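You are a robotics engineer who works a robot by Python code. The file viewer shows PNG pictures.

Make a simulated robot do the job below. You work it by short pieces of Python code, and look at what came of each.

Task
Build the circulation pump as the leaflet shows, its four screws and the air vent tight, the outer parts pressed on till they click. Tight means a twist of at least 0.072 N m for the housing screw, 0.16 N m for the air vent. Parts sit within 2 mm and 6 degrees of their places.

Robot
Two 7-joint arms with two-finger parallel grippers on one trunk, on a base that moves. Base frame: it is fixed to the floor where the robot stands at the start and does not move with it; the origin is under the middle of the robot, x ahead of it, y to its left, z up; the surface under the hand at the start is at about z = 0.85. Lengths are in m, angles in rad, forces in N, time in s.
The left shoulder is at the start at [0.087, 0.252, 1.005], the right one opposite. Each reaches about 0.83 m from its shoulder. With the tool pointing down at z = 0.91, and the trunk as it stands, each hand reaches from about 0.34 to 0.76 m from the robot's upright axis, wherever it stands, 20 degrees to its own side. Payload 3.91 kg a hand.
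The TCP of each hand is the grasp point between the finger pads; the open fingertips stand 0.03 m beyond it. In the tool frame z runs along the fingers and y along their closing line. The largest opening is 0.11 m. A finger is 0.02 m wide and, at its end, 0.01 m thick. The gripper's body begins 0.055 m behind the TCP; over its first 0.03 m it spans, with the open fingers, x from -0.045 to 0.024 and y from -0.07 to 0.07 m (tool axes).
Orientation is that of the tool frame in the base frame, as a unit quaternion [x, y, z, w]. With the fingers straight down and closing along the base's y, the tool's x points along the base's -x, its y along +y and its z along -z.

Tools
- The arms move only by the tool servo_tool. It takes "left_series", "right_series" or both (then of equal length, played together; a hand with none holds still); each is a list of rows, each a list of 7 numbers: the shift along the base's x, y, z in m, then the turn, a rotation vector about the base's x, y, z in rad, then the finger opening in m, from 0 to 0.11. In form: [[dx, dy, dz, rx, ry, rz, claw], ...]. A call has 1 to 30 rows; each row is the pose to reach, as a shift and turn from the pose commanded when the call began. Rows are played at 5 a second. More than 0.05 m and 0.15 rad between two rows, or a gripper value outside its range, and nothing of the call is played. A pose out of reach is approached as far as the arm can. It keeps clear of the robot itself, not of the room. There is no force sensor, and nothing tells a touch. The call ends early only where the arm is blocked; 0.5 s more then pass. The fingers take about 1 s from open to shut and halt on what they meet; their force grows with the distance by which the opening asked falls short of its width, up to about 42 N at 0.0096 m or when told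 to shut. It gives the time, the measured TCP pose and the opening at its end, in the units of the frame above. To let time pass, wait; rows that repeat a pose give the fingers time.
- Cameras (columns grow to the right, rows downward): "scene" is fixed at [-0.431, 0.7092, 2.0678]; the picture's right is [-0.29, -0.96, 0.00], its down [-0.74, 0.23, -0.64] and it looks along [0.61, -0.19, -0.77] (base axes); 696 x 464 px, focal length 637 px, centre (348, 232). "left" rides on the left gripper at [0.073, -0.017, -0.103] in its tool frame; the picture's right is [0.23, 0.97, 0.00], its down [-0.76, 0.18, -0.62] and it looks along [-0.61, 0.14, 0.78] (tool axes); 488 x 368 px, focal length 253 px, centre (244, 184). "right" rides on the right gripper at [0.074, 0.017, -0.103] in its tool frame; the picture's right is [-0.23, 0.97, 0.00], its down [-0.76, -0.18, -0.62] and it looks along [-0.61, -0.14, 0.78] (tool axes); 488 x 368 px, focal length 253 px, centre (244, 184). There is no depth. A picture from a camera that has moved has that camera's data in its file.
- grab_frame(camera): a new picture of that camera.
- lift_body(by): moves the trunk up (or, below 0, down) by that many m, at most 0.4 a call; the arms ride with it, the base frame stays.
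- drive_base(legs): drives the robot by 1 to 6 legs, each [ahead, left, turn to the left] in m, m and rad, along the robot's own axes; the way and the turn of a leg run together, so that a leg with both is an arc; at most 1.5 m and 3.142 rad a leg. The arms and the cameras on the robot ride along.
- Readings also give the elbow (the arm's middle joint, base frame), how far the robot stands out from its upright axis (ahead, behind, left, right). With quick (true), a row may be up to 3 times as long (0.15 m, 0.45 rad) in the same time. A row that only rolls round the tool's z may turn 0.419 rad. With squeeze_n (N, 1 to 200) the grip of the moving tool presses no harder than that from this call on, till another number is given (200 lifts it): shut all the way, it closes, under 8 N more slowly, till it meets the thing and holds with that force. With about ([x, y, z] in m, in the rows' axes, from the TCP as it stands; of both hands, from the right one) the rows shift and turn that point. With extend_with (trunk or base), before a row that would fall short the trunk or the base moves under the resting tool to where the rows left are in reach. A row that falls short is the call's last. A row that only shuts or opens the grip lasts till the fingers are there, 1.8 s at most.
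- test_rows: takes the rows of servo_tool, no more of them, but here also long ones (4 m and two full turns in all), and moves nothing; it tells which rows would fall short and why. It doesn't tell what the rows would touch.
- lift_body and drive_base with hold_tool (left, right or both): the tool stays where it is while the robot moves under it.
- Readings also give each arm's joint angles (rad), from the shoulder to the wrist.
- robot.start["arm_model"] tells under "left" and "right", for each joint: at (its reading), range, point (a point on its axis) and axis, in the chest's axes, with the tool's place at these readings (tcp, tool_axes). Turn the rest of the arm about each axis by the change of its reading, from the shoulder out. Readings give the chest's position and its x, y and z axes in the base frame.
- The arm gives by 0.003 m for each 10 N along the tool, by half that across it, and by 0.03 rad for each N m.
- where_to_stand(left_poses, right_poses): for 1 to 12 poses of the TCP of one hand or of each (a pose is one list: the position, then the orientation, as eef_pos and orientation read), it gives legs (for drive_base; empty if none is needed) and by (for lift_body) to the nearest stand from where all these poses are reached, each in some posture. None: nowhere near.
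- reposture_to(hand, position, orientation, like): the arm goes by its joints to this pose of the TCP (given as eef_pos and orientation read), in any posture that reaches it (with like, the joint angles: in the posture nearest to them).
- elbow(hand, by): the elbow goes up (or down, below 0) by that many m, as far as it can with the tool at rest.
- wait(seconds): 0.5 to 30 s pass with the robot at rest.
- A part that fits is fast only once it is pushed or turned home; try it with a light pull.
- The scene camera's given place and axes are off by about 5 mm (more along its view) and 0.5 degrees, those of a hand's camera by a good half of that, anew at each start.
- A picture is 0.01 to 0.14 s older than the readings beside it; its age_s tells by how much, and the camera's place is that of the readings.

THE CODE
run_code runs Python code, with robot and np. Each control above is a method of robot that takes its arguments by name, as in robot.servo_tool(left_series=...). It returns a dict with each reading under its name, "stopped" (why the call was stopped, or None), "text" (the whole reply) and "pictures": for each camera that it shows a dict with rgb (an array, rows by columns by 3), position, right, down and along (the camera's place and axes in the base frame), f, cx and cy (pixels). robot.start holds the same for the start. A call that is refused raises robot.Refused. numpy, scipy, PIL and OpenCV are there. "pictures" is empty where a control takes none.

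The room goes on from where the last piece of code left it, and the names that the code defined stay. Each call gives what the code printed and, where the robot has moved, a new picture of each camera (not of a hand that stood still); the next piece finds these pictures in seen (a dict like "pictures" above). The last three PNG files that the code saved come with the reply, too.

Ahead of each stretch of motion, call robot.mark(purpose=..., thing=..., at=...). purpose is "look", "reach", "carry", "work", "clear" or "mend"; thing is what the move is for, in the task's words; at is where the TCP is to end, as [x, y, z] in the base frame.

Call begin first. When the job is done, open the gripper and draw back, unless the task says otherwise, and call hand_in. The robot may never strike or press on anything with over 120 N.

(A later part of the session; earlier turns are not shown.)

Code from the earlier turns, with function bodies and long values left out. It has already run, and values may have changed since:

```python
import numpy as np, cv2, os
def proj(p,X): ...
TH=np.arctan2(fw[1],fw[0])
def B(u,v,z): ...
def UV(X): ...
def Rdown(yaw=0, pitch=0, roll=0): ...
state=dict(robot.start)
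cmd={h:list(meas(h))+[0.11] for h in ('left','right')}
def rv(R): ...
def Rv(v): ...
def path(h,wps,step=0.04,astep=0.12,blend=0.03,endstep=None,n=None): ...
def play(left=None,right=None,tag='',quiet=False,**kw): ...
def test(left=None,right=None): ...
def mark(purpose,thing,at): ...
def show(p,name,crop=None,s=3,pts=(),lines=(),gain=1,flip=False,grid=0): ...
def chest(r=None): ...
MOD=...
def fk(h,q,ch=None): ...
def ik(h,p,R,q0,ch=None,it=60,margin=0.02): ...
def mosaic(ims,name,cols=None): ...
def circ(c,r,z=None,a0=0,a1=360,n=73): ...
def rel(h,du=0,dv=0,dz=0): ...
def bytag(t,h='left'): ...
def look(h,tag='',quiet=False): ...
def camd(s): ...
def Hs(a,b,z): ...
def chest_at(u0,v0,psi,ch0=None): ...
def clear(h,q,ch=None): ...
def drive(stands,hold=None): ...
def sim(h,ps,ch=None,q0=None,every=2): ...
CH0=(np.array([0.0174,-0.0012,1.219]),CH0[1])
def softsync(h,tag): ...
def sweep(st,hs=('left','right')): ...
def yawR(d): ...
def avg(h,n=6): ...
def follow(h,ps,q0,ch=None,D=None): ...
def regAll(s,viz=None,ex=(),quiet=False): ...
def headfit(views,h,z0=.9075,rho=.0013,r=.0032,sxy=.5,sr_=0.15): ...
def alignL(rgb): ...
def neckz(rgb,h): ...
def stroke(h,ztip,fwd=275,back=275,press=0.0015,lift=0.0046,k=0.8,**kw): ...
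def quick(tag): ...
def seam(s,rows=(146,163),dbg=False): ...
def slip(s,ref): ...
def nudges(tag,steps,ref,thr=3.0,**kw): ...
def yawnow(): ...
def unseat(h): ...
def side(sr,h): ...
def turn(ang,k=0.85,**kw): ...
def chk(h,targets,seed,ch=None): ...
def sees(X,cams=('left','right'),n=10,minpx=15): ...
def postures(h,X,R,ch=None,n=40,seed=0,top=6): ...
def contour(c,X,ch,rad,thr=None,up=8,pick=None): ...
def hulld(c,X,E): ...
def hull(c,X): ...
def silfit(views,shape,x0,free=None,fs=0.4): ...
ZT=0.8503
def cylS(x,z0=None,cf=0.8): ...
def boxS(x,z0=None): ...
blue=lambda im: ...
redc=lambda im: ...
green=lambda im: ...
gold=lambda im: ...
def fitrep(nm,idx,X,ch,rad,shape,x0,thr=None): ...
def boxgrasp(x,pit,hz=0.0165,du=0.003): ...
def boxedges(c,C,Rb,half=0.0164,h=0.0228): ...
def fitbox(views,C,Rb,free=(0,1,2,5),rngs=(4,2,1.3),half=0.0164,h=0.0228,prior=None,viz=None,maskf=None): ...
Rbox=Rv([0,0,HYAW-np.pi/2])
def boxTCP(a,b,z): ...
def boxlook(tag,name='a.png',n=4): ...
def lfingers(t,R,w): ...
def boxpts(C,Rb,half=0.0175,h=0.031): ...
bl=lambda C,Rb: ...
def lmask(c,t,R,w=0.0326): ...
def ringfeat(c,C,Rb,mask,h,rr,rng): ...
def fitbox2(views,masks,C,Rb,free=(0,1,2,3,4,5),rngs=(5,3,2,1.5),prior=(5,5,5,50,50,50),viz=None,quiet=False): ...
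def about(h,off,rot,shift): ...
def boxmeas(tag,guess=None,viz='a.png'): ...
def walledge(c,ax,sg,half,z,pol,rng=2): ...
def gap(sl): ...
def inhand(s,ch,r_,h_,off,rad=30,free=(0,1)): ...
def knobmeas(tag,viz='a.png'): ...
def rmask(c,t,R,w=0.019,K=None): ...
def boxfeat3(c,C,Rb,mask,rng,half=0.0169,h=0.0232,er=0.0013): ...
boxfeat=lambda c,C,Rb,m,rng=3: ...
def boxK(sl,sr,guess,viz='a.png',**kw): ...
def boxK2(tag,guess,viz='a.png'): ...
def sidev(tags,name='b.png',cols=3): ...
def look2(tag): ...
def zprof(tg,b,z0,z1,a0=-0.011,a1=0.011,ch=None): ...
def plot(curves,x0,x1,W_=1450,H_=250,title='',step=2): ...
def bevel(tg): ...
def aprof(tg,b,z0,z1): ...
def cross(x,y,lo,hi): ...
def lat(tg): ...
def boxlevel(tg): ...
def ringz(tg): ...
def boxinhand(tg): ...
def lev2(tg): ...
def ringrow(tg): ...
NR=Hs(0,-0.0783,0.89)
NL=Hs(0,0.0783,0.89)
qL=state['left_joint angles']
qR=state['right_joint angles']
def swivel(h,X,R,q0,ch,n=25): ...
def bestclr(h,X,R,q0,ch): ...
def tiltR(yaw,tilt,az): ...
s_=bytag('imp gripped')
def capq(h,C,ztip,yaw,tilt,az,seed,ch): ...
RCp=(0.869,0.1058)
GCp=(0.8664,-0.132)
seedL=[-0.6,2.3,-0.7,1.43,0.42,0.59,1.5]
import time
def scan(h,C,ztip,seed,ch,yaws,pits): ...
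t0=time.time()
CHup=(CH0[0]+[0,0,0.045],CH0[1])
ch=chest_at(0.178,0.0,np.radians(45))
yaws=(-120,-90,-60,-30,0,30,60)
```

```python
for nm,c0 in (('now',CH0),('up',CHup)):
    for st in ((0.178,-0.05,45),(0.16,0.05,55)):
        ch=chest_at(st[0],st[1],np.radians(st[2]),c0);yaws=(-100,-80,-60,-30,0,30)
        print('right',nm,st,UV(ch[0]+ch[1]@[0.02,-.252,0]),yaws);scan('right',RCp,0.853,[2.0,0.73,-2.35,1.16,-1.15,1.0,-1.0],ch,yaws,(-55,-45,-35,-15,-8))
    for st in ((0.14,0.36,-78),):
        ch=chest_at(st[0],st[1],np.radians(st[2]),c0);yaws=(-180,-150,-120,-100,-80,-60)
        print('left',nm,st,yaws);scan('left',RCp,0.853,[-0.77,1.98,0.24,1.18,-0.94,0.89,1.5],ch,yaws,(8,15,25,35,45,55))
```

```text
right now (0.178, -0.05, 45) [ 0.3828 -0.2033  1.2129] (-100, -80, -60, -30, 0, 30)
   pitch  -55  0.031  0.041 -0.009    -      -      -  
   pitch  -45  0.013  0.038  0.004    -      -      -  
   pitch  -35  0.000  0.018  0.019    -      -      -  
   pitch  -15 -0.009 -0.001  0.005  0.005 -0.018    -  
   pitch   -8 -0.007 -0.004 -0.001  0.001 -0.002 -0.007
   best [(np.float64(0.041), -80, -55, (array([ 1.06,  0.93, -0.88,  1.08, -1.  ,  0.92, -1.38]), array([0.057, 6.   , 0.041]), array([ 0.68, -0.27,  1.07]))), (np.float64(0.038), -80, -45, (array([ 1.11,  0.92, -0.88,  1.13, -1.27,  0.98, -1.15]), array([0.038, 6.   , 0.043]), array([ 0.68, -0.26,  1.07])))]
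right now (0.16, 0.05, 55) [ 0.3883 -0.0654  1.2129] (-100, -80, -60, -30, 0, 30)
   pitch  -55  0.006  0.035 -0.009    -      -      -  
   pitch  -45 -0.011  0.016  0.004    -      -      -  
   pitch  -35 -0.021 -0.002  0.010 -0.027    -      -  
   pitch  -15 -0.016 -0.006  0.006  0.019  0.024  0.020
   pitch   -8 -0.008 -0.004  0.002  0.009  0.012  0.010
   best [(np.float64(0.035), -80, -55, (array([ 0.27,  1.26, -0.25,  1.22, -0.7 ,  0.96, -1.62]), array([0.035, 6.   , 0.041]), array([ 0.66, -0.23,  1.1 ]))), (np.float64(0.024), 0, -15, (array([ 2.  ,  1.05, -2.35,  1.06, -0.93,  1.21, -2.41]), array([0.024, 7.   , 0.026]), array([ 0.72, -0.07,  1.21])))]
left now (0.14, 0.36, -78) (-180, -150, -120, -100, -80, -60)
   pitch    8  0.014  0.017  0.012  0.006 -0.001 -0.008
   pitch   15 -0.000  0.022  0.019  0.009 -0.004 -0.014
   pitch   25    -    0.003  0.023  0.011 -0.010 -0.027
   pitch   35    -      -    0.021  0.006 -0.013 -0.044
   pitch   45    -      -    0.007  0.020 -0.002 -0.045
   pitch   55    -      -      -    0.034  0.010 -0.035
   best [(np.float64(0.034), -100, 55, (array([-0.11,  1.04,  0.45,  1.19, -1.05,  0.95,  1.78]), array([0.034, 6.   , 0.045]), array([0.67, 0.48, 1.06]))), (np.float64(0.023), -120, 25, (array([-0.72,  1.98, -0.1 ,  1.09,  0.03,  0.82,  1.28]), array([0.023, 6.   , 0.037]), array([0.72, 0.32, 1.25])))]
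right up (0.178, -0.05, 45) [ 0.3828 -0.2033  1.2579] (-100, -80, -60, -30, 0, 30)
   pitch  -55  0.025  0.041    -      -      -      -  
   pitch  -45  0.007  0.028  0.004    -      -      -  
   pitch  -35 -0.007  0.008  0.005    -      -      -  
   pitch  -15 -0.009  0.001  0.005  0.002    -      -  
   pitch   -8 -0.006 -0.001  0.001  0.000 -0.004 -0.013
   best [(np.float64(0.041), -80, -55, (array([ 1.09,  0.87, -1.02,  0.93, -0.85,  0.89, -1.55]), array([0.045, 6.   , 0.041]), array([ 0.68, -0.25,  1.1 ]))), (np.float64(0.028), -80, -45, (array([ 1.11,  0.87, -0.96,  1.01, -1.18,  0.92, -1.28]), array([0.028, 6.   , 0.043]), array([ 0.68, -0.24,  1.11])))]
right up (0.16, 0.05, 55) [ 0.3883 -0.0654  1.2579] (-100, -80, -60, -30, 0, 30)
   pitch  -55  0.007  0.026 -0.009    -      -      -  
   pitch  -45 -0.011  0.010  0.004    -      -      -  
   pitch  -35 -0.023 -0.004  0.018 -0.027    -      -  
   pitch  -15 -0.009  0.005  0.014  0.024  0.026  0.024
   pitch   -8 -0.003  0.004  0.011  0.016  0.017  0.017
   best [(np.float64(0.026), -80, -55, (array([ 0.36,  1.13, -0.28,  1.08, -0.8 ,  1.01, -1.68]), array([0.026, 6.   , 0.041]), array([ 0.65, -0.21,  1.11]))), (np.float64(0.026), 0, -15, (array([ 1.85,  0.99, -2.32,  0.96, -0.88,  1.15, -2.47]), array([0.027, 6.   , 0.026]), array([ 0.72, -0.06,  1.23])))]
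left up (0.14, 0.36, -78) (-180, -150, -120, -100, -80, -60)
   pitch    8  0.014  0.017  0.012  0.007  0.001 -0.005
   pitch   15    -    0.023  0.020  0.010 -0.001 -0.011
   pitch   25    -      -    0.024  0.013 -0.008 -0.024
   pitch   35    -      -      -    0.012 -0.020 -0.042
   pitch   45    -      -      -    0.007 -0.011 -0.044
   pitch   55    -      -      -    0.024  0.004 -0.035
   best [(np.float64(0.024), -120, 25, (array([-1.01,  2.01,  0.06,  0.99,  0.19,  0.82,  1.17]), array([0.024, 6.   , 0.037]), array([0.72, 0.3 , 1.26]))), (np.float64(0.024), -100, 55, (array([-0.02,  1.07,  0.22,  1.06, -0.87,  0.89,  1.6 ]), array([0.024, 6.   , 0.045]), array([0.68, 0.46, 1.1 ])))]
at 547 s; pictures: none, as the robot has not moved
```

```python
for st in ((0.165,-0.12,-50),(0.15,-0.10,-65)):
    ch=chest_at(st[0],st[1],np.radians(st[2]));yaws=(-180,-150,-120,-90,-60,-30)
    print('left',st,UV(ch[0]+ch[1]@[0.02,.252,0]),yaws);scan('left',GCp,0.862,[-0.72,2.37,0.03,1.43,-0.67,0.66,1.5],ch,yaws,(-20,-10,0,10,20))
    print('   nipL',bestclr('left',NL+[0,0,0.045],yawR(-90),[0.71,2.45,-2.16,2.39,0.03,-0.03,0.4],ch))
for st in ((0.215,0.03,25),(0.23,0.05,15),(0.2,0.05,20)):
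    ch=chest_at(st[0],st[1],np.radians(st[2]));yaws=(-90,-60,-30,0,30,60)
    print('right',st,UV(ch[0]+ch[1]@[0.02,-.252,0]),yaws);scan('right',GCp,0.862,qR,ch,yaws,(0,10))
    print('   nipL',bestclr('right',NL+[0,0,0.045],yawR(30),qR,ch))
for st in ((0.14,0.36,-78),(0.145,0.33,-70),(0.15,0.36,-65),(0.165,0.36,-90)):
    ch=chest_at(st[0],st[1],np.radians(st[2]));yaws=(-180,-165,-150,-135,-120)
    print('left red',st,UV(ch[0]+ch[1]@[0.02,.252,0]),yaws);scan('left',RCp,0.853,[-0.77,1.98,0.24,1.18,-0.94,0.89,1.5],ch,yaws,(12,16,20))
```

```text
left (0.165, -0.12, -50) [0.3806 0.0133 1.2129] (-180, -150, -120, -90, -60, -30)
   pitch  -20 -0.027  0.008  0.027  0.041  0.040  0.017
   pitch  -10 -0.009  0.007  0.016  0.025  0.025  0.024
   pitch    0  0.007  0.007  0.007  0.007  0.007  0.004
   pitch   10  0.010  0.024  0.016  0.007 -0.002 -0.011
   pitch   20 -0.009  0.015  0.024  0.003 -0.018 -0.040
   best [(np.float64(0.041), -90, -20, (array([-0.88,  2.54,  0.1 ,  1.26, -0.8 ,  0.96,  2.51]), array([0.041, 6.   , 0.057]), array([ 0.69, -0.07,  1.29]))), (np.float64(0.04), -60, -20, (array([-0.96,  2.55,  0.08,  1.07, -0.52,  1.11,  2.77]), array([0.042, 6.   , 0.04 ]), array([ 0.7 , -0.08,  1.27])))]
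   nipL (array([ 0.46,  2.36, -2.09,  2.43, -1.31, -0.23,  1.79]), array([ 0.126, 12.   ,  0.396]), array([0.54, 0.21, 1.43]))
left (0.15, -0.1, -65) [ 0.3927 -0.027   1.2129] (-180, -150, -120, -90, -60, -30)
   pitch  -20 -0.002  0.031  0.055  0.057  0.040  0.017
   pitch  -10  0.003  0.018  0.040  0.048  0.044  0.044
   pitch    0  0.021  0.021  0.021  0.022  0.022  0.021
   pitch   10  0.010  0.031  0.021  0.011  0.001 -0.004
   pitch   20 -0.009  0.015  0.028  0.007 -0.016 -0.038
   best [(np.float64(0.057), -90, -20, (array([-0.71,  2.41, -0.33,  1.41, -0.57,  0.77,  2.37]), array([0.06 , 5.   , 0.057]), array([ 0.69, -0.13,  1.31]))), (np.float64(0.055), -120, -20, (array([-0.69,  2.55, -0.46,  1.6 , -0.57,  0.46,  1.97]), array([0.055, 5.   , 0.084]), array([ 0.67, -0.16,  1.33])))]
   nipL (array([ 0.84,  2.55, -2.55,  2.32,  1.19,  0.12, -0.82]), array([ 0.125, 12.   ,  0.432]), array([0.51, 0.2 , 1.43]))
right (0.215, 0.03, 25) [ 0.355  -0.1841  1.2129] (-90, -60, -30, 0, 30, 60)
   pitch    0  0.050  0.050  0.050  0.050  0.050    -  
   pitch   10  0.026  0.020  0.022  0.028  0.044    -  
   best [(np.float64(0.05), -90, 0, (array([ 1.41,  0.97, -1.26,  1.39, -1.81,  1.45, -0.74]), array([0.05 , 4.   , 0.057]), array([ 0.64, -0.34,  1.13]))), (np.float64(0.05), -60, 0, (array([ 1.42,  0.97, -1.27,  1.39, -1.81,  1.44, -1.26]), array([0.05 , 4.   , 0.058]), array([ 0.64, -0.34,  1.13])))]
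   nipL (array([ 1.84, -0.03, -1.8 ,  1.7 , -1.64,  1.35, -1.47]), array([0.098, 2.   , 0.3  ]), array([ 0.64, -0.01,  1.19]))
right (0.23, 0.05, 15) [ 0.3307 -0.1851  1.2129] (-90, -60, -30, 0, 30, 60)
   pitch    0  0.046  0.046  0.046  0.046  0.046    -  
   pitch   10  0.022  0.016  0.022  0.028  0.044    -  
   best [(np.float64(0.046), -90, 0, (array([ 1.53,  0.75, -1.38,  1.25, -1.8 ,  1.44, -0.82]), array([0.046, 4.   , 0.057]), array([ 0.62, -0.32,  1.13]))), (np.float64(0.046), -60, 0, (array([ 1.53,  0.75, -1.39,  1.25, -1.79,  1.43, -1.34]), array([0.046, 4.   , 0.058]), array([ 0.63, -0.32,  1.13])))]
   nipL (array([ 1.83, -0.17, -1.79,  1.66, -1.64,  1.36, -1.54]), array([0.113, 2.   , 0.318]), array([ 0.62, -0.02,  1.19]))
right (0.2, 0.05, 20) [ 0.3209 -0.1755  1.2129] (-90, -60, -30, 0, 30, 60)
   pitch    0  0.044  0.044  0.044  0.044  0.044    -  
   pitch   10  0.018  0.014  0.019  0.028  0.044    -  
   best [(np.float64(0.044), -90, 0, (array([ 1.49,  0.82, -1.31,  1.19, -1.81,  1.45, -0.87]), array([0.044, 4.   , 0.057]), array([ 0.62, -0.31,  1.13]))), (np.float64(0.044), -60, 0, (array([ 1.49,  0.82, -1.32,  1.19, -1.8 ,  1.44, -1.39]), array([0.044, 4.   , 0.058]), array([ 0.62, -0.31,  1.13])))]
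   nipL (array([ 1.84, -0.05, -1.79,  1.69, -1.64,  1.36, -1.56]), array([0.118, 2.   , 0.322]), array([ 0.62, -0.02,  1.19]))
left red (0.14, 0.36, -78) [0.3929 0.3765 1.2129] (-180, -165, -150, -135, -120)
   pitch   12  0.006  0.014  0.020  0.020  0.016
   pitch   16 -0.002  0.006  0.021  0.022  0.020
   pitch   20    -   -0.000  0.015  0.025  0.021
   best [(np.float64(0.025), -135, 20, (array([-0.84,  1.99,  0.07,  0.99, -0.18,  0.95,  1.2 ]), array([0.025, 6.   , 0.03 ]), array([0.72, 0.3 , 1.24]))), (np.float64(0.022), -135, 16, (array([-0.8 ,  2.04, -0.01,  1.04, -0.18,  0.89,  1.24]), array([0.022, 6.   , 0.04 ]), array([0.71, 0.29, 1.25])))]
left red (0.145, 0.33, -70) [0.3931 0.3815 1.2129] (-180, -165, -150, -135, -120)
   pitch   12  0.006  0.014  0.019  0.019  0.016
   pitch   16 -0.002  0.006  0.021  0.022  0.019
   pitch   20    -    0.001  0.015  0.024  0.021
   best [(np.float64(0.024), -135, 20, (array([-0.95,  2.15,  0.17,  0.98, -0.14,  0.95,  1.19]), array([0.024, 6.   , 0.03 ]), array([0.72, 0.3 , 1.24]))), (np.float64(0.022), -135, 16, (array([-0.91,  2.17,  0.13,  1.03, -0.21,  0.9 ,  1.26]), array([0.022, 6.   , 0.04 ]), array([0.71, 0.3 , 1.25])))]
left red (0.15, 0.36, -65) [0.3927 0.433  1.2129] (-180, -165, -150, -135, -120)
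   pitch   12    -      -    0.007  0.008  0.008
   pitch   16    -      -      -    0.011  0.011
   pitch   20    -      -      -    0.015  0.013
   best [(np.float64(0.015), -135, 20, (array([-1.13,  2.33,  0.34,  0.78, -0.13,  1.04,  1.25]), array([0.015, 6.   , 0.03 ]), array([0.71, 0.32, 1.22]))), (np.float64(0.013), -120, 20, (array([-1.01,  2.34,  0.17,  0.95, -0.  ,  0.85,  1.43]), array([0.013, 6.   , 0.046]), array([0.71, 0.32, 1.24])))]
left red (0.165, 0.36, -90) [0.4158 0.3235 1.2129] (-180, -165, -150, -135, -120)
   pitch   12  0.006  0.013  0.028  0.031  0.025
   pitch   16 -0.002  0.006  0.015  0.038  0.030
   pitch   20 -0.009 -0.000  0.015  0.016  0.034
   best [(np.float64(0.038), -135, 16, (array([ 0.12,  1.86, -0.89,  1.3 , -0.33,  0.77,  1.28]), array([0.038, 5.   , 0.04 ]), array([0.74, 0.29, 1.28]))), (np.float64(0.034), -120, 20, (array([ 0.43,  1.84, -1.14,  1.36, -0.32,  0.69,  1.48]), array([0.034, 5.   , 0.046]), array([0.74, 0.32, 1.28])))]
at 547 s; pictures: none, as the robot has not moved
```

```python
def lin(a,b,step=0.02):
    n=int(max(np.linalg.norm(b[0]-a[0])/step,np.linalg.norm(rv(b[1]@a[1].T))/0.1,1))+1
    return [(a[0]+(b[0]-a[0])*f,Rv(rv(b[1]@a[1].T)*f)@a[1],0.03) for f in np.arange(1,n+1)/n]
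def run(h,wps,q,ch,names=None):
    t,R,_,_=fk(h,q,ch);a=(t,R)
    for k,b in enumerate(wps):
        q,em,mm,cl_=follow(h,lin(a,b[1:]),q,ch);a=b[1:]
        print('  %-9s'%b[0],q,'e',em,'margin',mm,'clr',cl_,'end',np.round(clear(h,q,ch),3),'elbow',np.round(UV(fk(h,q,ch)[2][3]),2))
    return q
Ry=lambda y,p=0:Rdown(TH+np.radians(y),np.radians(p))
def robX(st,x,y,z): c,s=np.cos(np.radians(st[2])),np.sin(np.radians(st[2]));return B(st[0]+c*x-s*y,st[1]+s*x+c*y,z)
SD=(0.149,0.131,-8.8);SB=(0.165,0.40,-90);SE=(0.165,0.02,-90)
chD=chest();chB=chest_at(SB[0],SB[1],np.radians(SB[2]));chE=chest_at(SE[0],SE[1],np.radians(SE[2]))
VX=B(0.42,0.585,0)
q=run('left',[('pre',VX+[0,0,0.98],Ry(-45)),('vent',VX+[0,0,0.9],Ry(-45)),('up',VX+[0,0,0.98],Ry(-45)),('hover',robX(SD,0.302,0.324,1.075),Ry(-9))],qL,chD)
print('B')
Rr_=Ry(-135,16);XRc=B(0.869,0.1058,0.856)-Rr_@[0,0,0.028]
q=run('left',[('nip',NR+[0,0,0.055],Ry(-90)),('up',B(0.50,0.10,1.06),Ry(-110,8)),('high',B(0.62,0.11,1.19),Rr_),('over',B(0.85,0.115,1.19),Rr_),('mid',B(0.885,0.12,1.05),Rr_),('red',XRc,Rr_)],q,chB);qred=q
print(bestclr('left',XRc,Rr_,q,chB))
q=run('left',[('mid',B(0.885,0.12,1.05),Rr_),('over',B(0.85,0.115,1.19),Rr_),('high',B(0.62,0.11,1.19),Rr_),('vent top',NR+[0,0,0.08],Ry(-180,16)),('high',B(0.60,0.20,1.19),Ry(-110,0))],q,chB)
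print('E')
Rg=Ry(-100,-10);XGc=B(0.8664,-0.132,0.864)-Rg@[0,0,0.028]
q=run('left',[('over',B(0.85,-0.15,1.19),Rg),('green',XGc,Rg)],q,chE)
print(bestclr('left',XGc,Rg,q,chE))
q=run('left',[('over',B(0.85,-0.15,1.19),Rg),('front',B(0.66,0.1,1.19),Ry(-60,-10)),('front2',B(0.55,0.25,1.08),Ry(-20,-10)),('nipL',NL+[0,0,0.045],Ry(0,-10))],q,chE)
```

```text
pre       [ 0.08  2.55 -0.88  2.39 -0.91  0.23  2.4 ] e 0.0015 margin 0.02 clr 0.157 end [ 0.321 17.     0.517] elbow [0.33 0.56 1.47]
  vent      [-0.37  2.5  -0.75  2.31 -0.92 -0.11  2.49] e 0.0 margin 0.04 clr 0.301 end [ 0.301 13.     0.508] elbow [0.43 0.56 1.4 ]
  up        [ 0.1   2.54 -0.88  2.39 -0.95  0.24  2.44] e 0.0 margin 0.03 clr 0.304 end [ 0.32  17.     0.515] elbow [0.33 0.57 1.47]
  hover     [ 0.19  2.55 -0.36  2.31 -0.48  0.63  2.98] e 0.0921 margin 0.02 clr 0.208 end [ 0.208 17.     0.441] elbow [0.31 0.56 1.48]
B
  nip       [-0.31  2.55 -0.3   2.31 -0.46  0.16  2.98] e 0.0771 margin 0.02 clr 0.079 end [ 0.079 12.     0.331] elbow [0.61 0.18 1.42]
  up        [ 0.24  2.55 -0.32  2.42 -0.75  0.51  2.98] e 0.0743 margin 0.02 clr 0.09 end [ 0.16  12.     0.332] elbow [0.61 0.32 1.48]
  high      [ 0.81  2.37 -0.51  2.14 -0.71  1.13  2.37] e 0.0266 margin 0.02 clr 0.146 end [ 0.146 17.     0.276] elbow [0.66 0.45 1.43]
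  over      [ 0.73  2.11 -0.64  1.33 -0.8   1.48  1.82] e 0.0 margin 0.21 clr 0.047 end [ 0.078 17.     0.064] elbow [0.71 0.41 1.36]
  mid       [ 0.79  1.93 -0.92  1.29 -0.85  1.24  1.69] e 0.0 margin 0.48 clr 0.056 end [ 0.057 13.     0.029] elbow [0.74 0.39 1.31]
  red       [ 0.75  1.68 -1.13  1.21 -0.85  0.95  1.61] e 0.0 margin 0.65 clr 0.03 end [0.031 6.    0.039] elbow [0.75 0.36 1.23]
(array([-0.28,  1.9 , -0.56,  1.21, -0.19,  0.79,  1.25]), array([0.035, 6.   , 0.04 ]), array([0.74, 0.29, 1.28]))
  mid       [ 0.81  1.93 -0.92  1.29 -0.86  1.25  1.69] e 0.0 margin 0.64 clr 0.037 end [ 0.058 13.     0.029] elbow [0.74 0.39 1.3 ]
  over      [ 0.76  2.09 -0.63  1.33 -0.82  1.5   1.83] e 0.0 margin 0.47 clr 0.057 end [ 0.078 17.     0.064] elbow [0.71 0.41 1.36]
  high      [ 0.83  2.34 -0.5   2.14 -0.74  1.15  2.4 ] e 0.0 margin 0.22 clr 0.047 end [ 0.147 17.     0.27 ] elbow [0.66 0.45 1.42]
  vent top  [-0.11  1.86  0.06  2.36 -1.42  0.91  2.33] e 0.0001 margin 0.14 clr 0.104 end [ 0.105 10.     0.207] elbow [0.73 0.3  1.29]
  high      [ 0.95  2.54 -0.52  2.37 -0.8   1.3   2.91] e 0.0001 margin 0.02 clr 0.109 end [ 0.161 17.     0.322] elbow [0.62 0.5  1.44]
E
  over      [ 0.81  2.34 -0.84  1.61 -1.02  1.53  2.45] e 0.0 margin 0.03 clr 0.078 end [ 0.097 17.     0.079] elbow [0.67 0.07 1.41]
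  green     [ 0.79  1.92 -1.35  1.6  -1.29  0.91  2.6 ] e 0.0 margin 0.24 clr 0.014 end [0.015 5.    0.06 ] elbow [0.74 0.02 1.29]
(array([-0.49,  2.26, -0.93,  1.6 ,  0.17,  0.49,  1.65]), array([0.05 , 5.   , 0.062]), array([ 0.69, -0.17,  1.34]))
  over      [ 0.82  2.34 -0.84  1.61 -1.03  1.54  2.46] e 0.0 margin 0.23 clr 0.023 end [ 0.098 17.     0.079] elbow [0.67 0.07 1.41]
  front     [ 1.57  2.55 -1.15  1.92 -1.19  1.99  2.98] e 0.1486 margin 0.02 clr 0.029 end [ 0.03  17.     0.139] elbow [0.62 0.23 1.3 ]
  front2    [ 0.22  2.55 -2.55  2.37  0.55  0.59  1.38] e 0.2328 margin 0.02 clr -0.006 end [ 0.125 12.     0.316] elbow [ 0.62 -0.02  1.48]
  nipL      [ 0.74  2.55 -2.55  2.46 -0.63  0.13  2.98] e 0.093 margin 0.02 clr 0.097 end [ 0.099 17.     0.32 ] elbow [0.62 0.12 1.44]
at 547 s; pictures: none, as the robot has not moved
```

```python
Xup=rel('right',0,0,0.062)
mark('clear','terminal box',Xup)
r=play(right=path('right',[(Xup,None,None)],step=0.025,endstep=0.012))
sl,sr=look2('step12 done');print(lev2('step12 done'),bevel('step12 done'));lat('step12 done')
sidev(['knob over','box free3','step12 done'])
SG=(0.2,0.05,20)
sweep((SG[0],SG[1],np.radians(SG[2])))
```

```text
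right t 548.5 uvz [0.488  0.1767 1.0567] err mm [-2.4   0.9   1.01] rot err [ 0.0013 -0.0022 -0.002 ] w 0.0458 q [2.016, -0.038, -1.593, 1.752, -1.443, 1.522, -1.496]
left step12 done TCP [0.4913 0.2908 0.9996] err mm [ 0.23 -0.26 -0.43] rot mrad [-2.9 -2.5 -2.8] w 0.0517
reg step12 done d [ 0.54 -1.23 -1.26] [-1.55 -0.13  1.15] sd [0.25 0.23 0.23] inl 198 / 232 med 0.2 TCP H [  -1.34   -0.46 1055.1 ] tilt [ -5.3  -3.6 -13.9]
box bottom by hand [ -3.49   0.38 998.17] ez -0.59
(np.float64(28.97), np.float64(-13.1)) 27.9
step12 done rel a -0.31 level 27.9
left
[[0.491 0.486 0.48  0.474 0.468 0.461 0.454 0.447 0.439 0.431 0.423]
 [0.29  0.298 0.306 0.313 0.32  0.327 0.333 0.339 0.344 0.35  0.354]
 [0.151 0.158 0.165 0.174 0.181 0.186 0.192 0.198 0.204 0.211 0.218]
 [0.218 0.214 0.209 0.205 0.217 0.23  0.243 0.256 0.27  0.283 0.297]]
right
[[0.488 0.488 0.488 0.488 0.487 0.486 0.485 0.483 0.481 0.478 0.475]
 [0.177 0.185 0.192 0.2   0.208 0.216 0.223 0.231 0.239 0.246 0.253]
 [0.19  0.19  0.19  0.19  0.191 0.191 0.193 0.184 0.175 0.166 0.157]
 [0.218 0.214 0.209 0.205 0.217 0.23  0.243 0.256 0.27  0.283 0.297]]
at 549 s; pictures: scene, right, b.png
```

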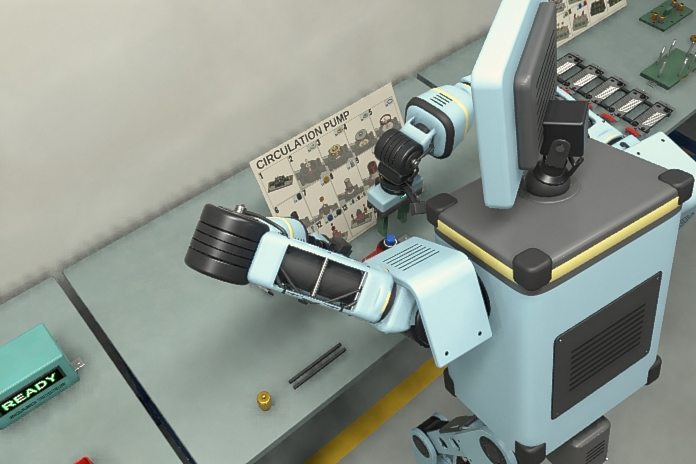

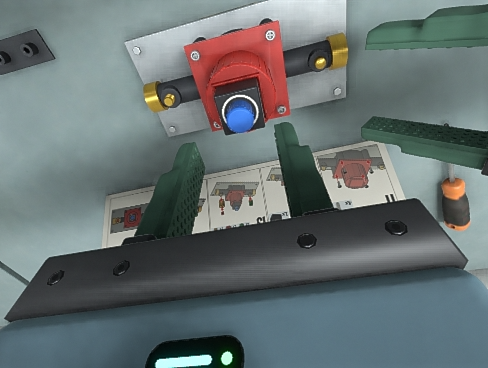

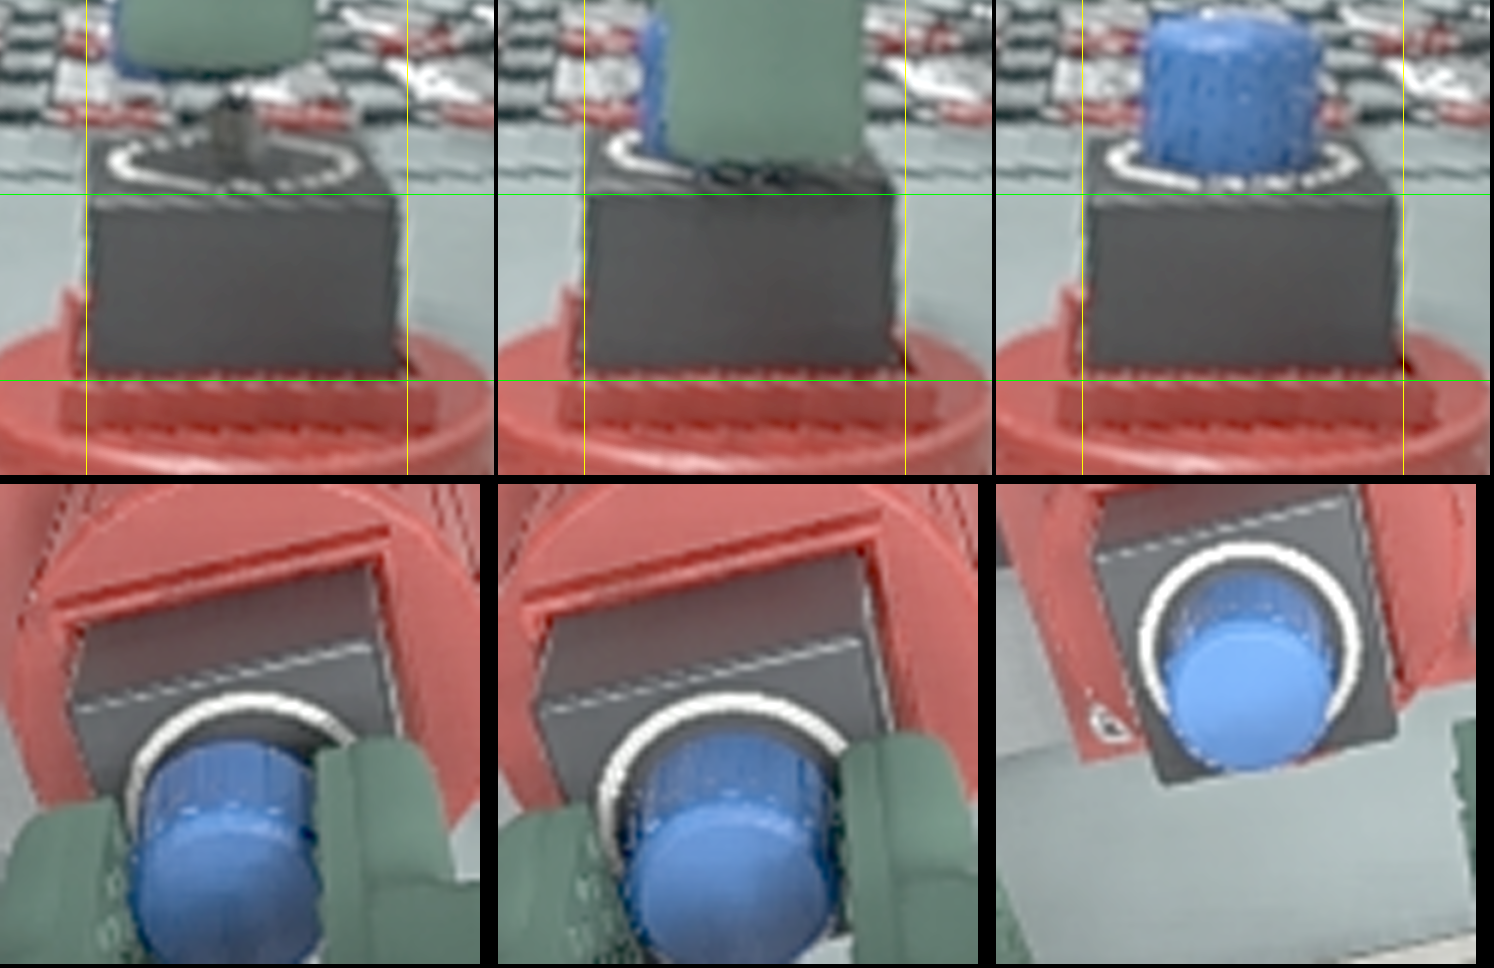

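```python
mark('reach','green cap',robX(SG,0.33,0.095,1.055))
r=drive([(SG[0],SG[1],np.radians(SG[2]))])
sl=softsync('left','G');sr=softsync('right','G')
sr['rgb']=avg('right',4);sl['rgb']=avg('left',4)
exb=[boxpts(Hs(0,0,.948),Rbox,h=0.04)]
try: regAll(sr,ex=exb,viz='a.png')
except Exception as e: print(e)
try: regAll(sl,ex=exb,viz='b.png')
except Exception as e: print(e)
```

```text
legs [[ 0.043 -0.087  0.503]]
stopped None stand [0.198  0.0505 0.    ] 19.615964084153784 t 550.4
left [0.4219 0.3573 1.0005] err [-0.8  3.4  0.5] [ 1.3 -7.6  4.9]
right [0.4742 0.2552 1.0546] err [-2.7  3.  -1.1] [ 1.1 -1.5  4.3]
left G TCP [0.4217 0.3567 0.9994] err mm [-0.91  2.76 -0.63] rot mrad [-1.6 -6.2  4.1] w 0.0517
right G TCP [0.4741 0.2549 1.055 ] err mm [-2.79  2.72 -0.7 ] rot mrad [ 0.6 -1.8  4.3] w 0.0458
reg G d [ 0.82 -0.84  0.75] [-1.18 -0.61  1.16] sd [0.24 0.25 0.23] inl 189 / 225 med 0.14 TCP H [ -15.68   77.77 1055.73] tilt [ -3.9  -3.9 487.5]
reg G d [-0.6  -0.14  0.08] [ 0.05  1.05 -0.41] sd [0.28 0.26 0.33] inl 188 / 248 med 0.13 TCP H [-70.64 179.65 999.45] tilt [ -416.5  -700.5 -1026.5]
at 550 s; pictures: scene, right, left, a.png, b.png
```

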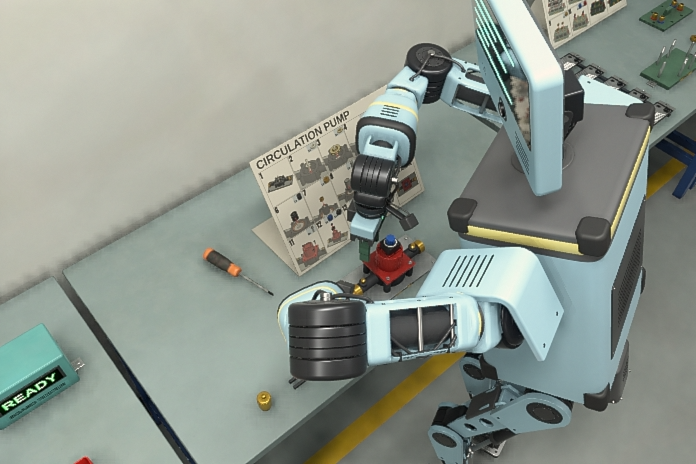

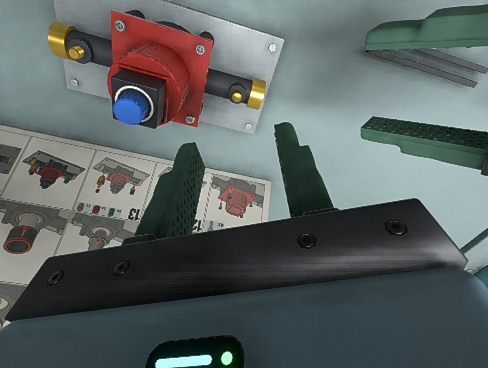

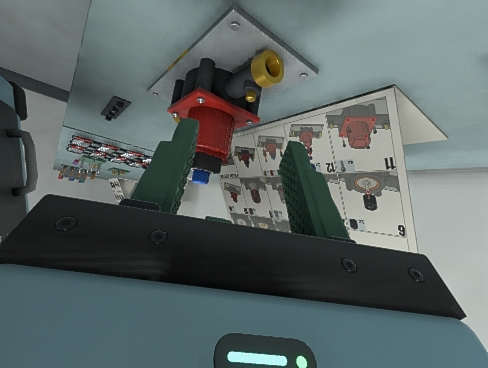

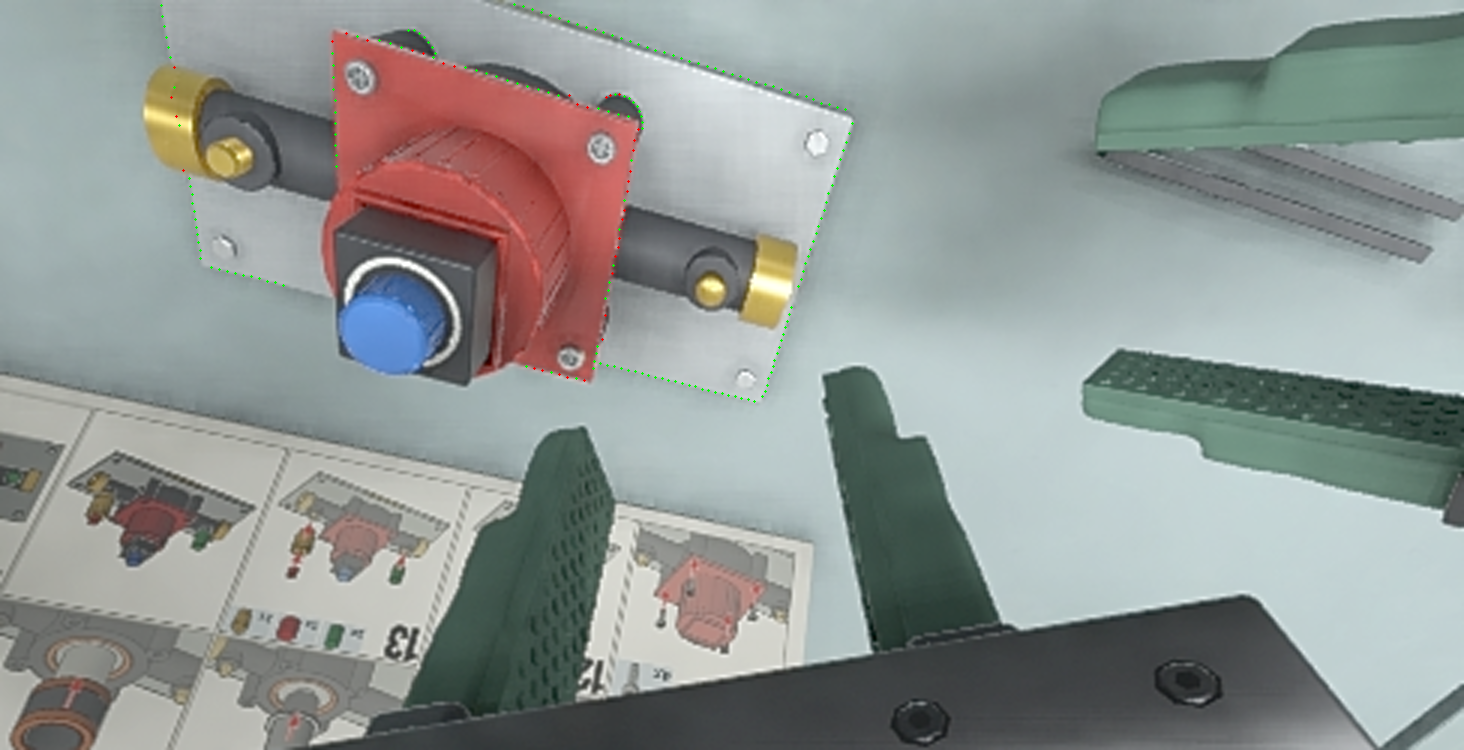

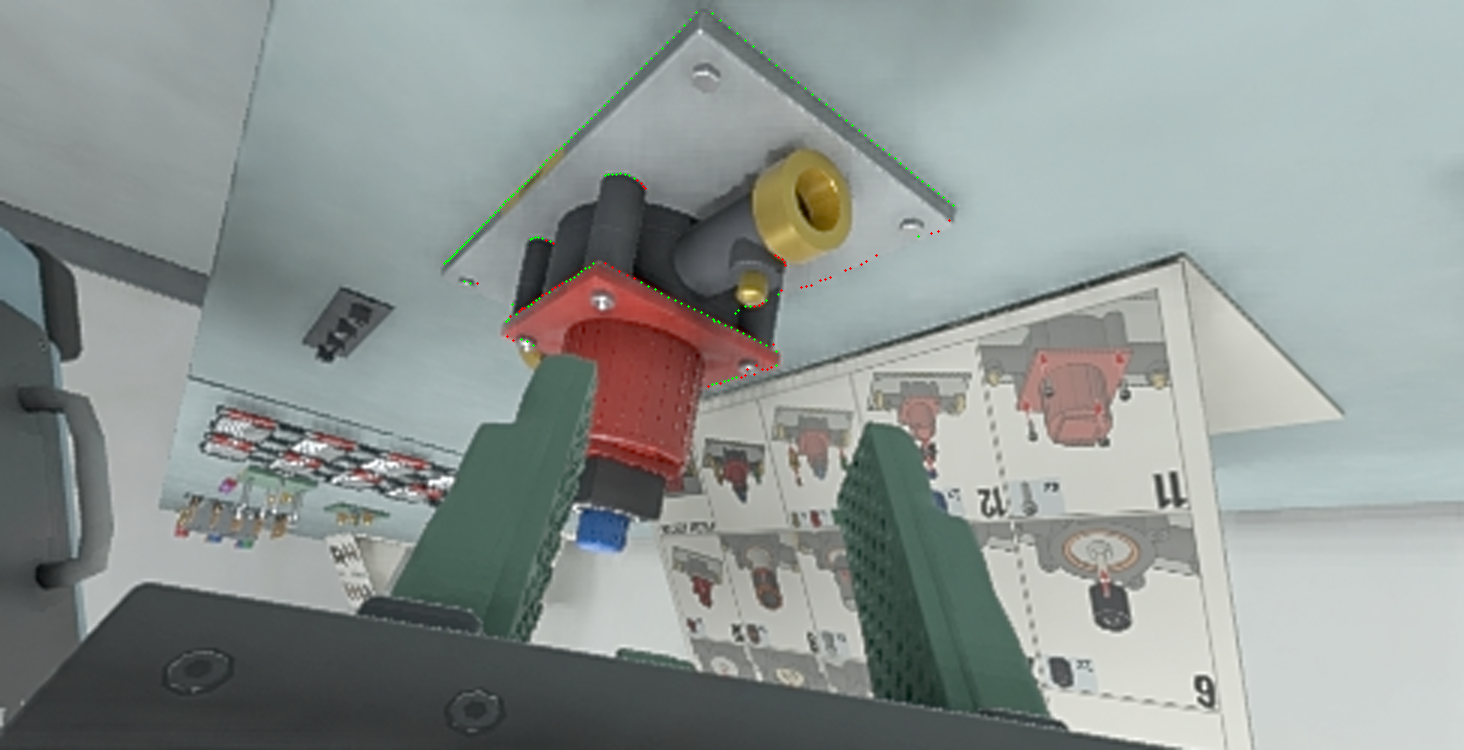

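```python
cr,cl=camd(sr),camd(sl);ims=[]
for b,rn in ((0.0783,0.004),(-0.0783,0.0045)):
    for c_ in (cr,cl):
        X=Hs(0,b,0.893);uv=proj(c_,X)
        ims.append(show(c_,None,(uv[0]-18,uv[1]-18,uv[0]+18,uv[1]+18),10,gain=1.8,lines=[circ(X,0.0095,0.890),circ(X,rn,0.890),circ(X,rn,0.8975)]))
mosaic(ims,'a.png',4)
XG=B(0.8664,-0.132,0.894);RG=Ry(25)
psG=path('right',[(B(0.53,-0.06,1.06),Ry(25),0.04),(B(0.70,-0.215,1.02),None,None),(XG+B(-0.01,-0.012,0.085),None,None),(XG+[0,0,0.04],None,None)],step=0.038,blend=0.06,endstep=0.008)
print(len(psG));test(right=psG);q=sim('right',psG+[(XG,RG,0.04)],every=2)
```

```text
23
every row is in reach
[0.477  0.238  1.0555] e 0.0 clear [0.155 2.    0.319] elbow [ 0.6183 -0.0354  1.2584] [ 2.02  0.01 -1.59  1.81 -1.44  1.52 -1.48]
[0.4896 0.1672 1.0566] e 0.0 clear [0.142 2.    0.297] elbow [ 0.6402 -0.1014  1.2604] [ 2.02  0.22 -1.59  2.06 -1.44  1.52 -1.43]
[0.5029 0.0926 1.0577] e 0.0 clear [0.152 9.    0.288] elbow [ 0.6481 -0.1792  1.2598] [ 2.03  0.45 -1.59  2.27 -1.44  1.52 -1.44]
[0.5161 0.018  1.0588] e 0.0 clear [ 0.168 17.     0.3  ] elbow [ 0.6353 -0.2665  1.2555] [ 2.04  0.72 -1.59  2.44 -1.43  1.54 -1.53]
[ 0.5367 -0.0523  1.0575] e 0.0077 clear [ 0.145 17.     0.328] elbow [ 0.6002 -0.3505  1.2239] [ 1.91  1.   -1.46  2.49 -1.43  1.64 -1.73]
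[ 0.5826 -0.108   1.0476] e 0.0 clear [ 0.107 17.     0.355] elbow [ 0.5492 -0.4136  1.2108] [ 1.83  1.24 -1.42  2.45 -1.5   1.65 -2.02]
[ 0.6378 -0.1582  1.0346] e 0.0 clear [ 0.081 17.     0.299] elbow [ 0.5162 -0.4415  1.2088] [ 1.79  1.37 -1.44  2.29 -1.55  1.62 -2.31]
[ 0.6946 -0.1973  1.021 ] e 0.0 clear [ 0.066 12.     0.242] elbow [ 0.5109 -0.4453  1.2065] [ 1.77  1.39 -1.45  2.07 -1.58  1.59 -2.55]
[ 0.7585 -0.1885  1.0047] e 0.0 clear [ 0.029 12.     0.178] elbow [ 0.5481 -0.4143  1.1988] [ 1.75  1.24 -1.47  1.82 -1.61  1.56 -2.66]
[ 0.8256 -0.158   0.9871] e 0.0 clear [ 0.029 15.     0.111] elbow [ 0.5929 -0.3605  1.189 ] [ 1.74  1.03 -1.48  1.5  -1.64  1.54 -2.76]
[ 0.8619 -0.1374  0.9543] e 0.0 clear [ 0.051 10.     0.075] elbow [ 0.615  -0.3201  1.1749] [ 1.7   0.89 -1.5   1.28 -1.66  1.48 -2.84]
[ 0.8664 -0.132   0.934 ] e 0.0001 clear [0.045 4.    0.071] elbow [ 0.6182 -0.3107  1.1663] [ 1.67  0.86 -1.51  1.23 -1.67  1.44 -2.86]
[ 0.8664 -0.132   0.894 ] e 0.0 clear [0.043 4.    0.071] elbow [ 0.6183 -0.3036  1.1495] [ 1.61  0.83 -1.52  1.18 -1.68  1.37 -2.87]
at 550 s; pictures: scene, a.png
```

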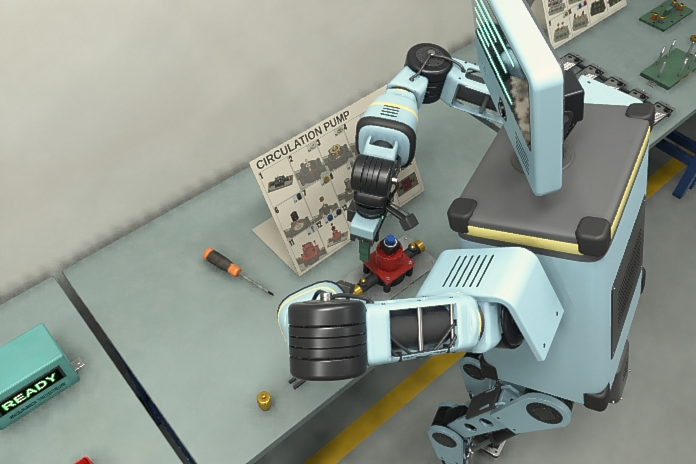

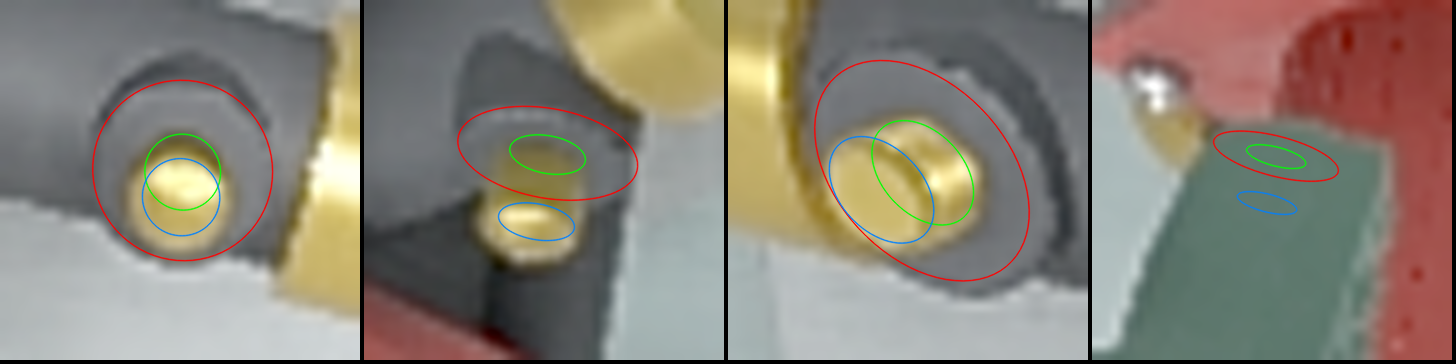

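```python
RG=Ry(15)
WG=[B(0.58,-0.01,1.06),B(0.665,-0.20,1.04),B(0.80,-0.21,1.0),XG+B(-0.003,-0.012,0.075)]
psG=path('right',[(WG[0],Ry(22),0.04),(WG[1],RG,None),(WG[2],None,None),(WG[3],None,None),(XG+[0,0,0.04],None,None)],step=0.038,blend=0.06,endstep=0.008)
print(len(psG));test(right=psG);res=follow('right',psG+[(XG,RG,0.04)],state['right_joint angles']);print(res)
assert res[1]<0.002 and res[3]>0.035
mark('reach','green cap',XG)
r=play(right=psG)
sr=look('right','green pre');sr['rgb']=avg('right',4);cr=camd(sr)
print('clear',clear('right',state['right_joint angles']))
E=contour(cr,B(0.8664,-0.132,0.864),green,40);x,m=silfit([(cr,E)],cylS,[866.4,-132,8.4,26.6]);print(x,m)
uv=proj(cr,B(0.8664,-0.132,0.864));show(cr,'a.png',(uv[0]-45,uv[1]-45,uv[0]+45,uv[1]+45),10,gain=1.5,lines=[E,hull(cr,cylS(x))]);
```

```text
23
every row is in reach
(array([ 1.73,  0.82, -1.73,  1.18, -1.56,  1.28, -2.69]), np.float64(0.0002), np.float64(0.18), np.float64(0.041))
right t 555.3 uvz [ 0.8686 -0.13    0.9333] err mm [ 2.25  1.95 -0.7 ] rot err [-0.0019 -0.0007  0.0048] w 0.0411 q [1.787, 0.848, -1.705, 1.223, -1.56, 1.361, -2.681]
right green pre TCP [ 0.8688 -0.13    0.9327] err mm [ 2.38  2.02 -1.33] rot mrad [-0.5 -0.9  3.5] w 0.0411
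clear (np.float64(0.045380869972129034), 10, np.float64(0.07384794748740589))
[ 866.1898 -131.1344    8.3906   27.436 ] 0.20553726967111885
at 555 s; pictures: scene, right, a.png
```

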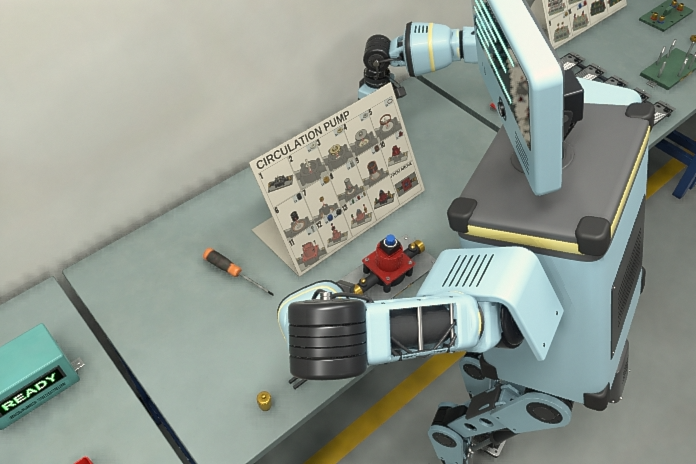

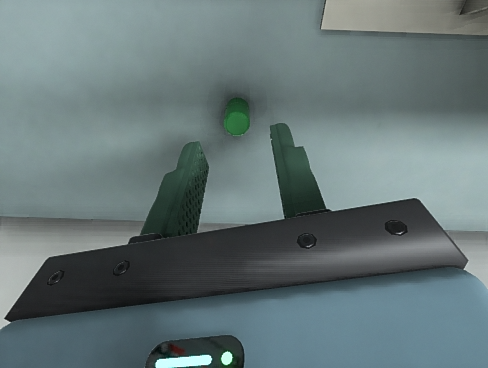

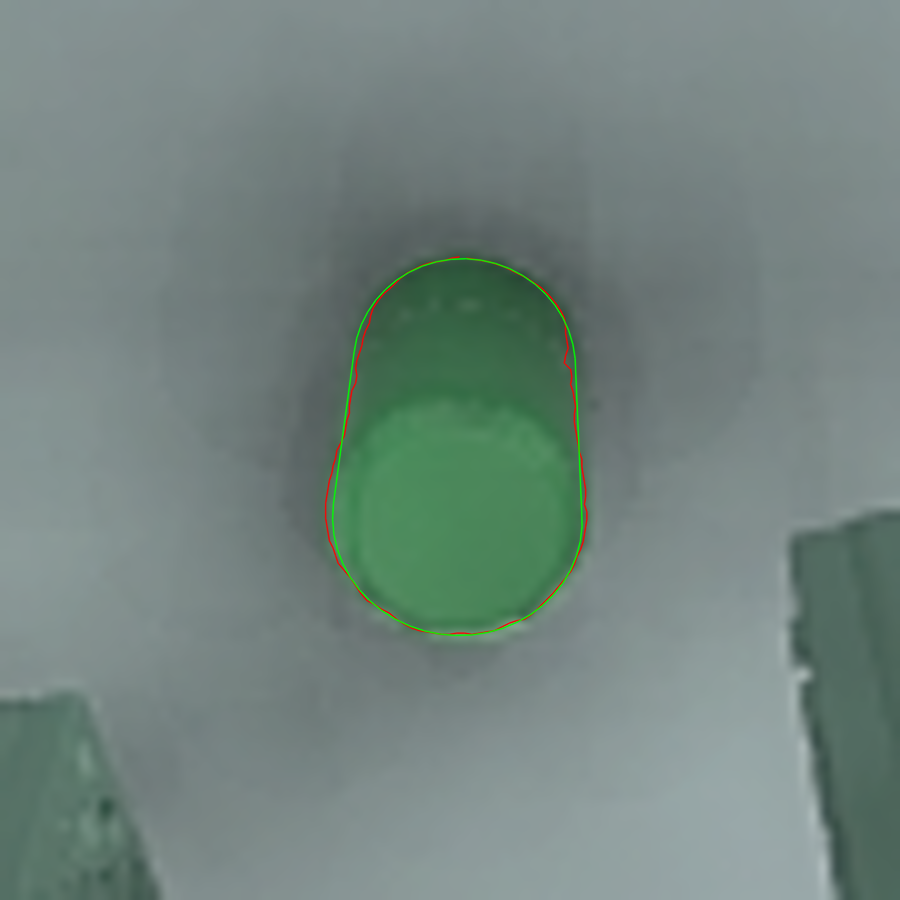

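```python
XG=B(0.8662,-0.1311,0.892)
Xc=cmd['right'][0]+(XG-sr['_t'])*[0.8,0.8,1]
r=play(right=path('right',[(Xc,None,0.032)],step=0.016,endstep=0.004))
sr=look('right','green at');sr['rgb']=avg('right',4);cr=camd(sr)
E=contour(cr,B(0.8664,-0.132,0.864),green,40);x,m=silfit([(cr,E)],cylS,[866.4,-132,8.4,27]);print(x,m,sr['_R'].T@(B(x[0]/1e3,x[1]/1e3,ZT)-sr['_t']))
uv=proj(cr,B(0.8664,-0.132,0.864));show(cr,'a.png',(uv[0]-50,uv[1]-45,uv[0]+50,uv[1]+45),9,gain=1.5,lines=[E,hull(cr,cylS(x))]);
```

```text
right t 557.0 uvz [ 0.8667 -0.1316  0.8927] err mm [ 2.41  1.28 -0.63] rot err [-0.0019 -0.0007  0.0048] w 0.0324 q [1.716, 0.829, -1.712, 1.189, -1.578, 1.29, -2.691]
right green at TCP [ 0.8659 -0.1316  0.8924] err mm [ 1.55  1.26 -0.9 ] rot mrad [-2.1  0.3  4.3] w 0.0324
[ 864.9872 -131.7276    8.0559   28.0358] 0.19124497697306708 [0.0009 0.0002 0.0421]
at 557 s; pictures: scene, right, a.png
```

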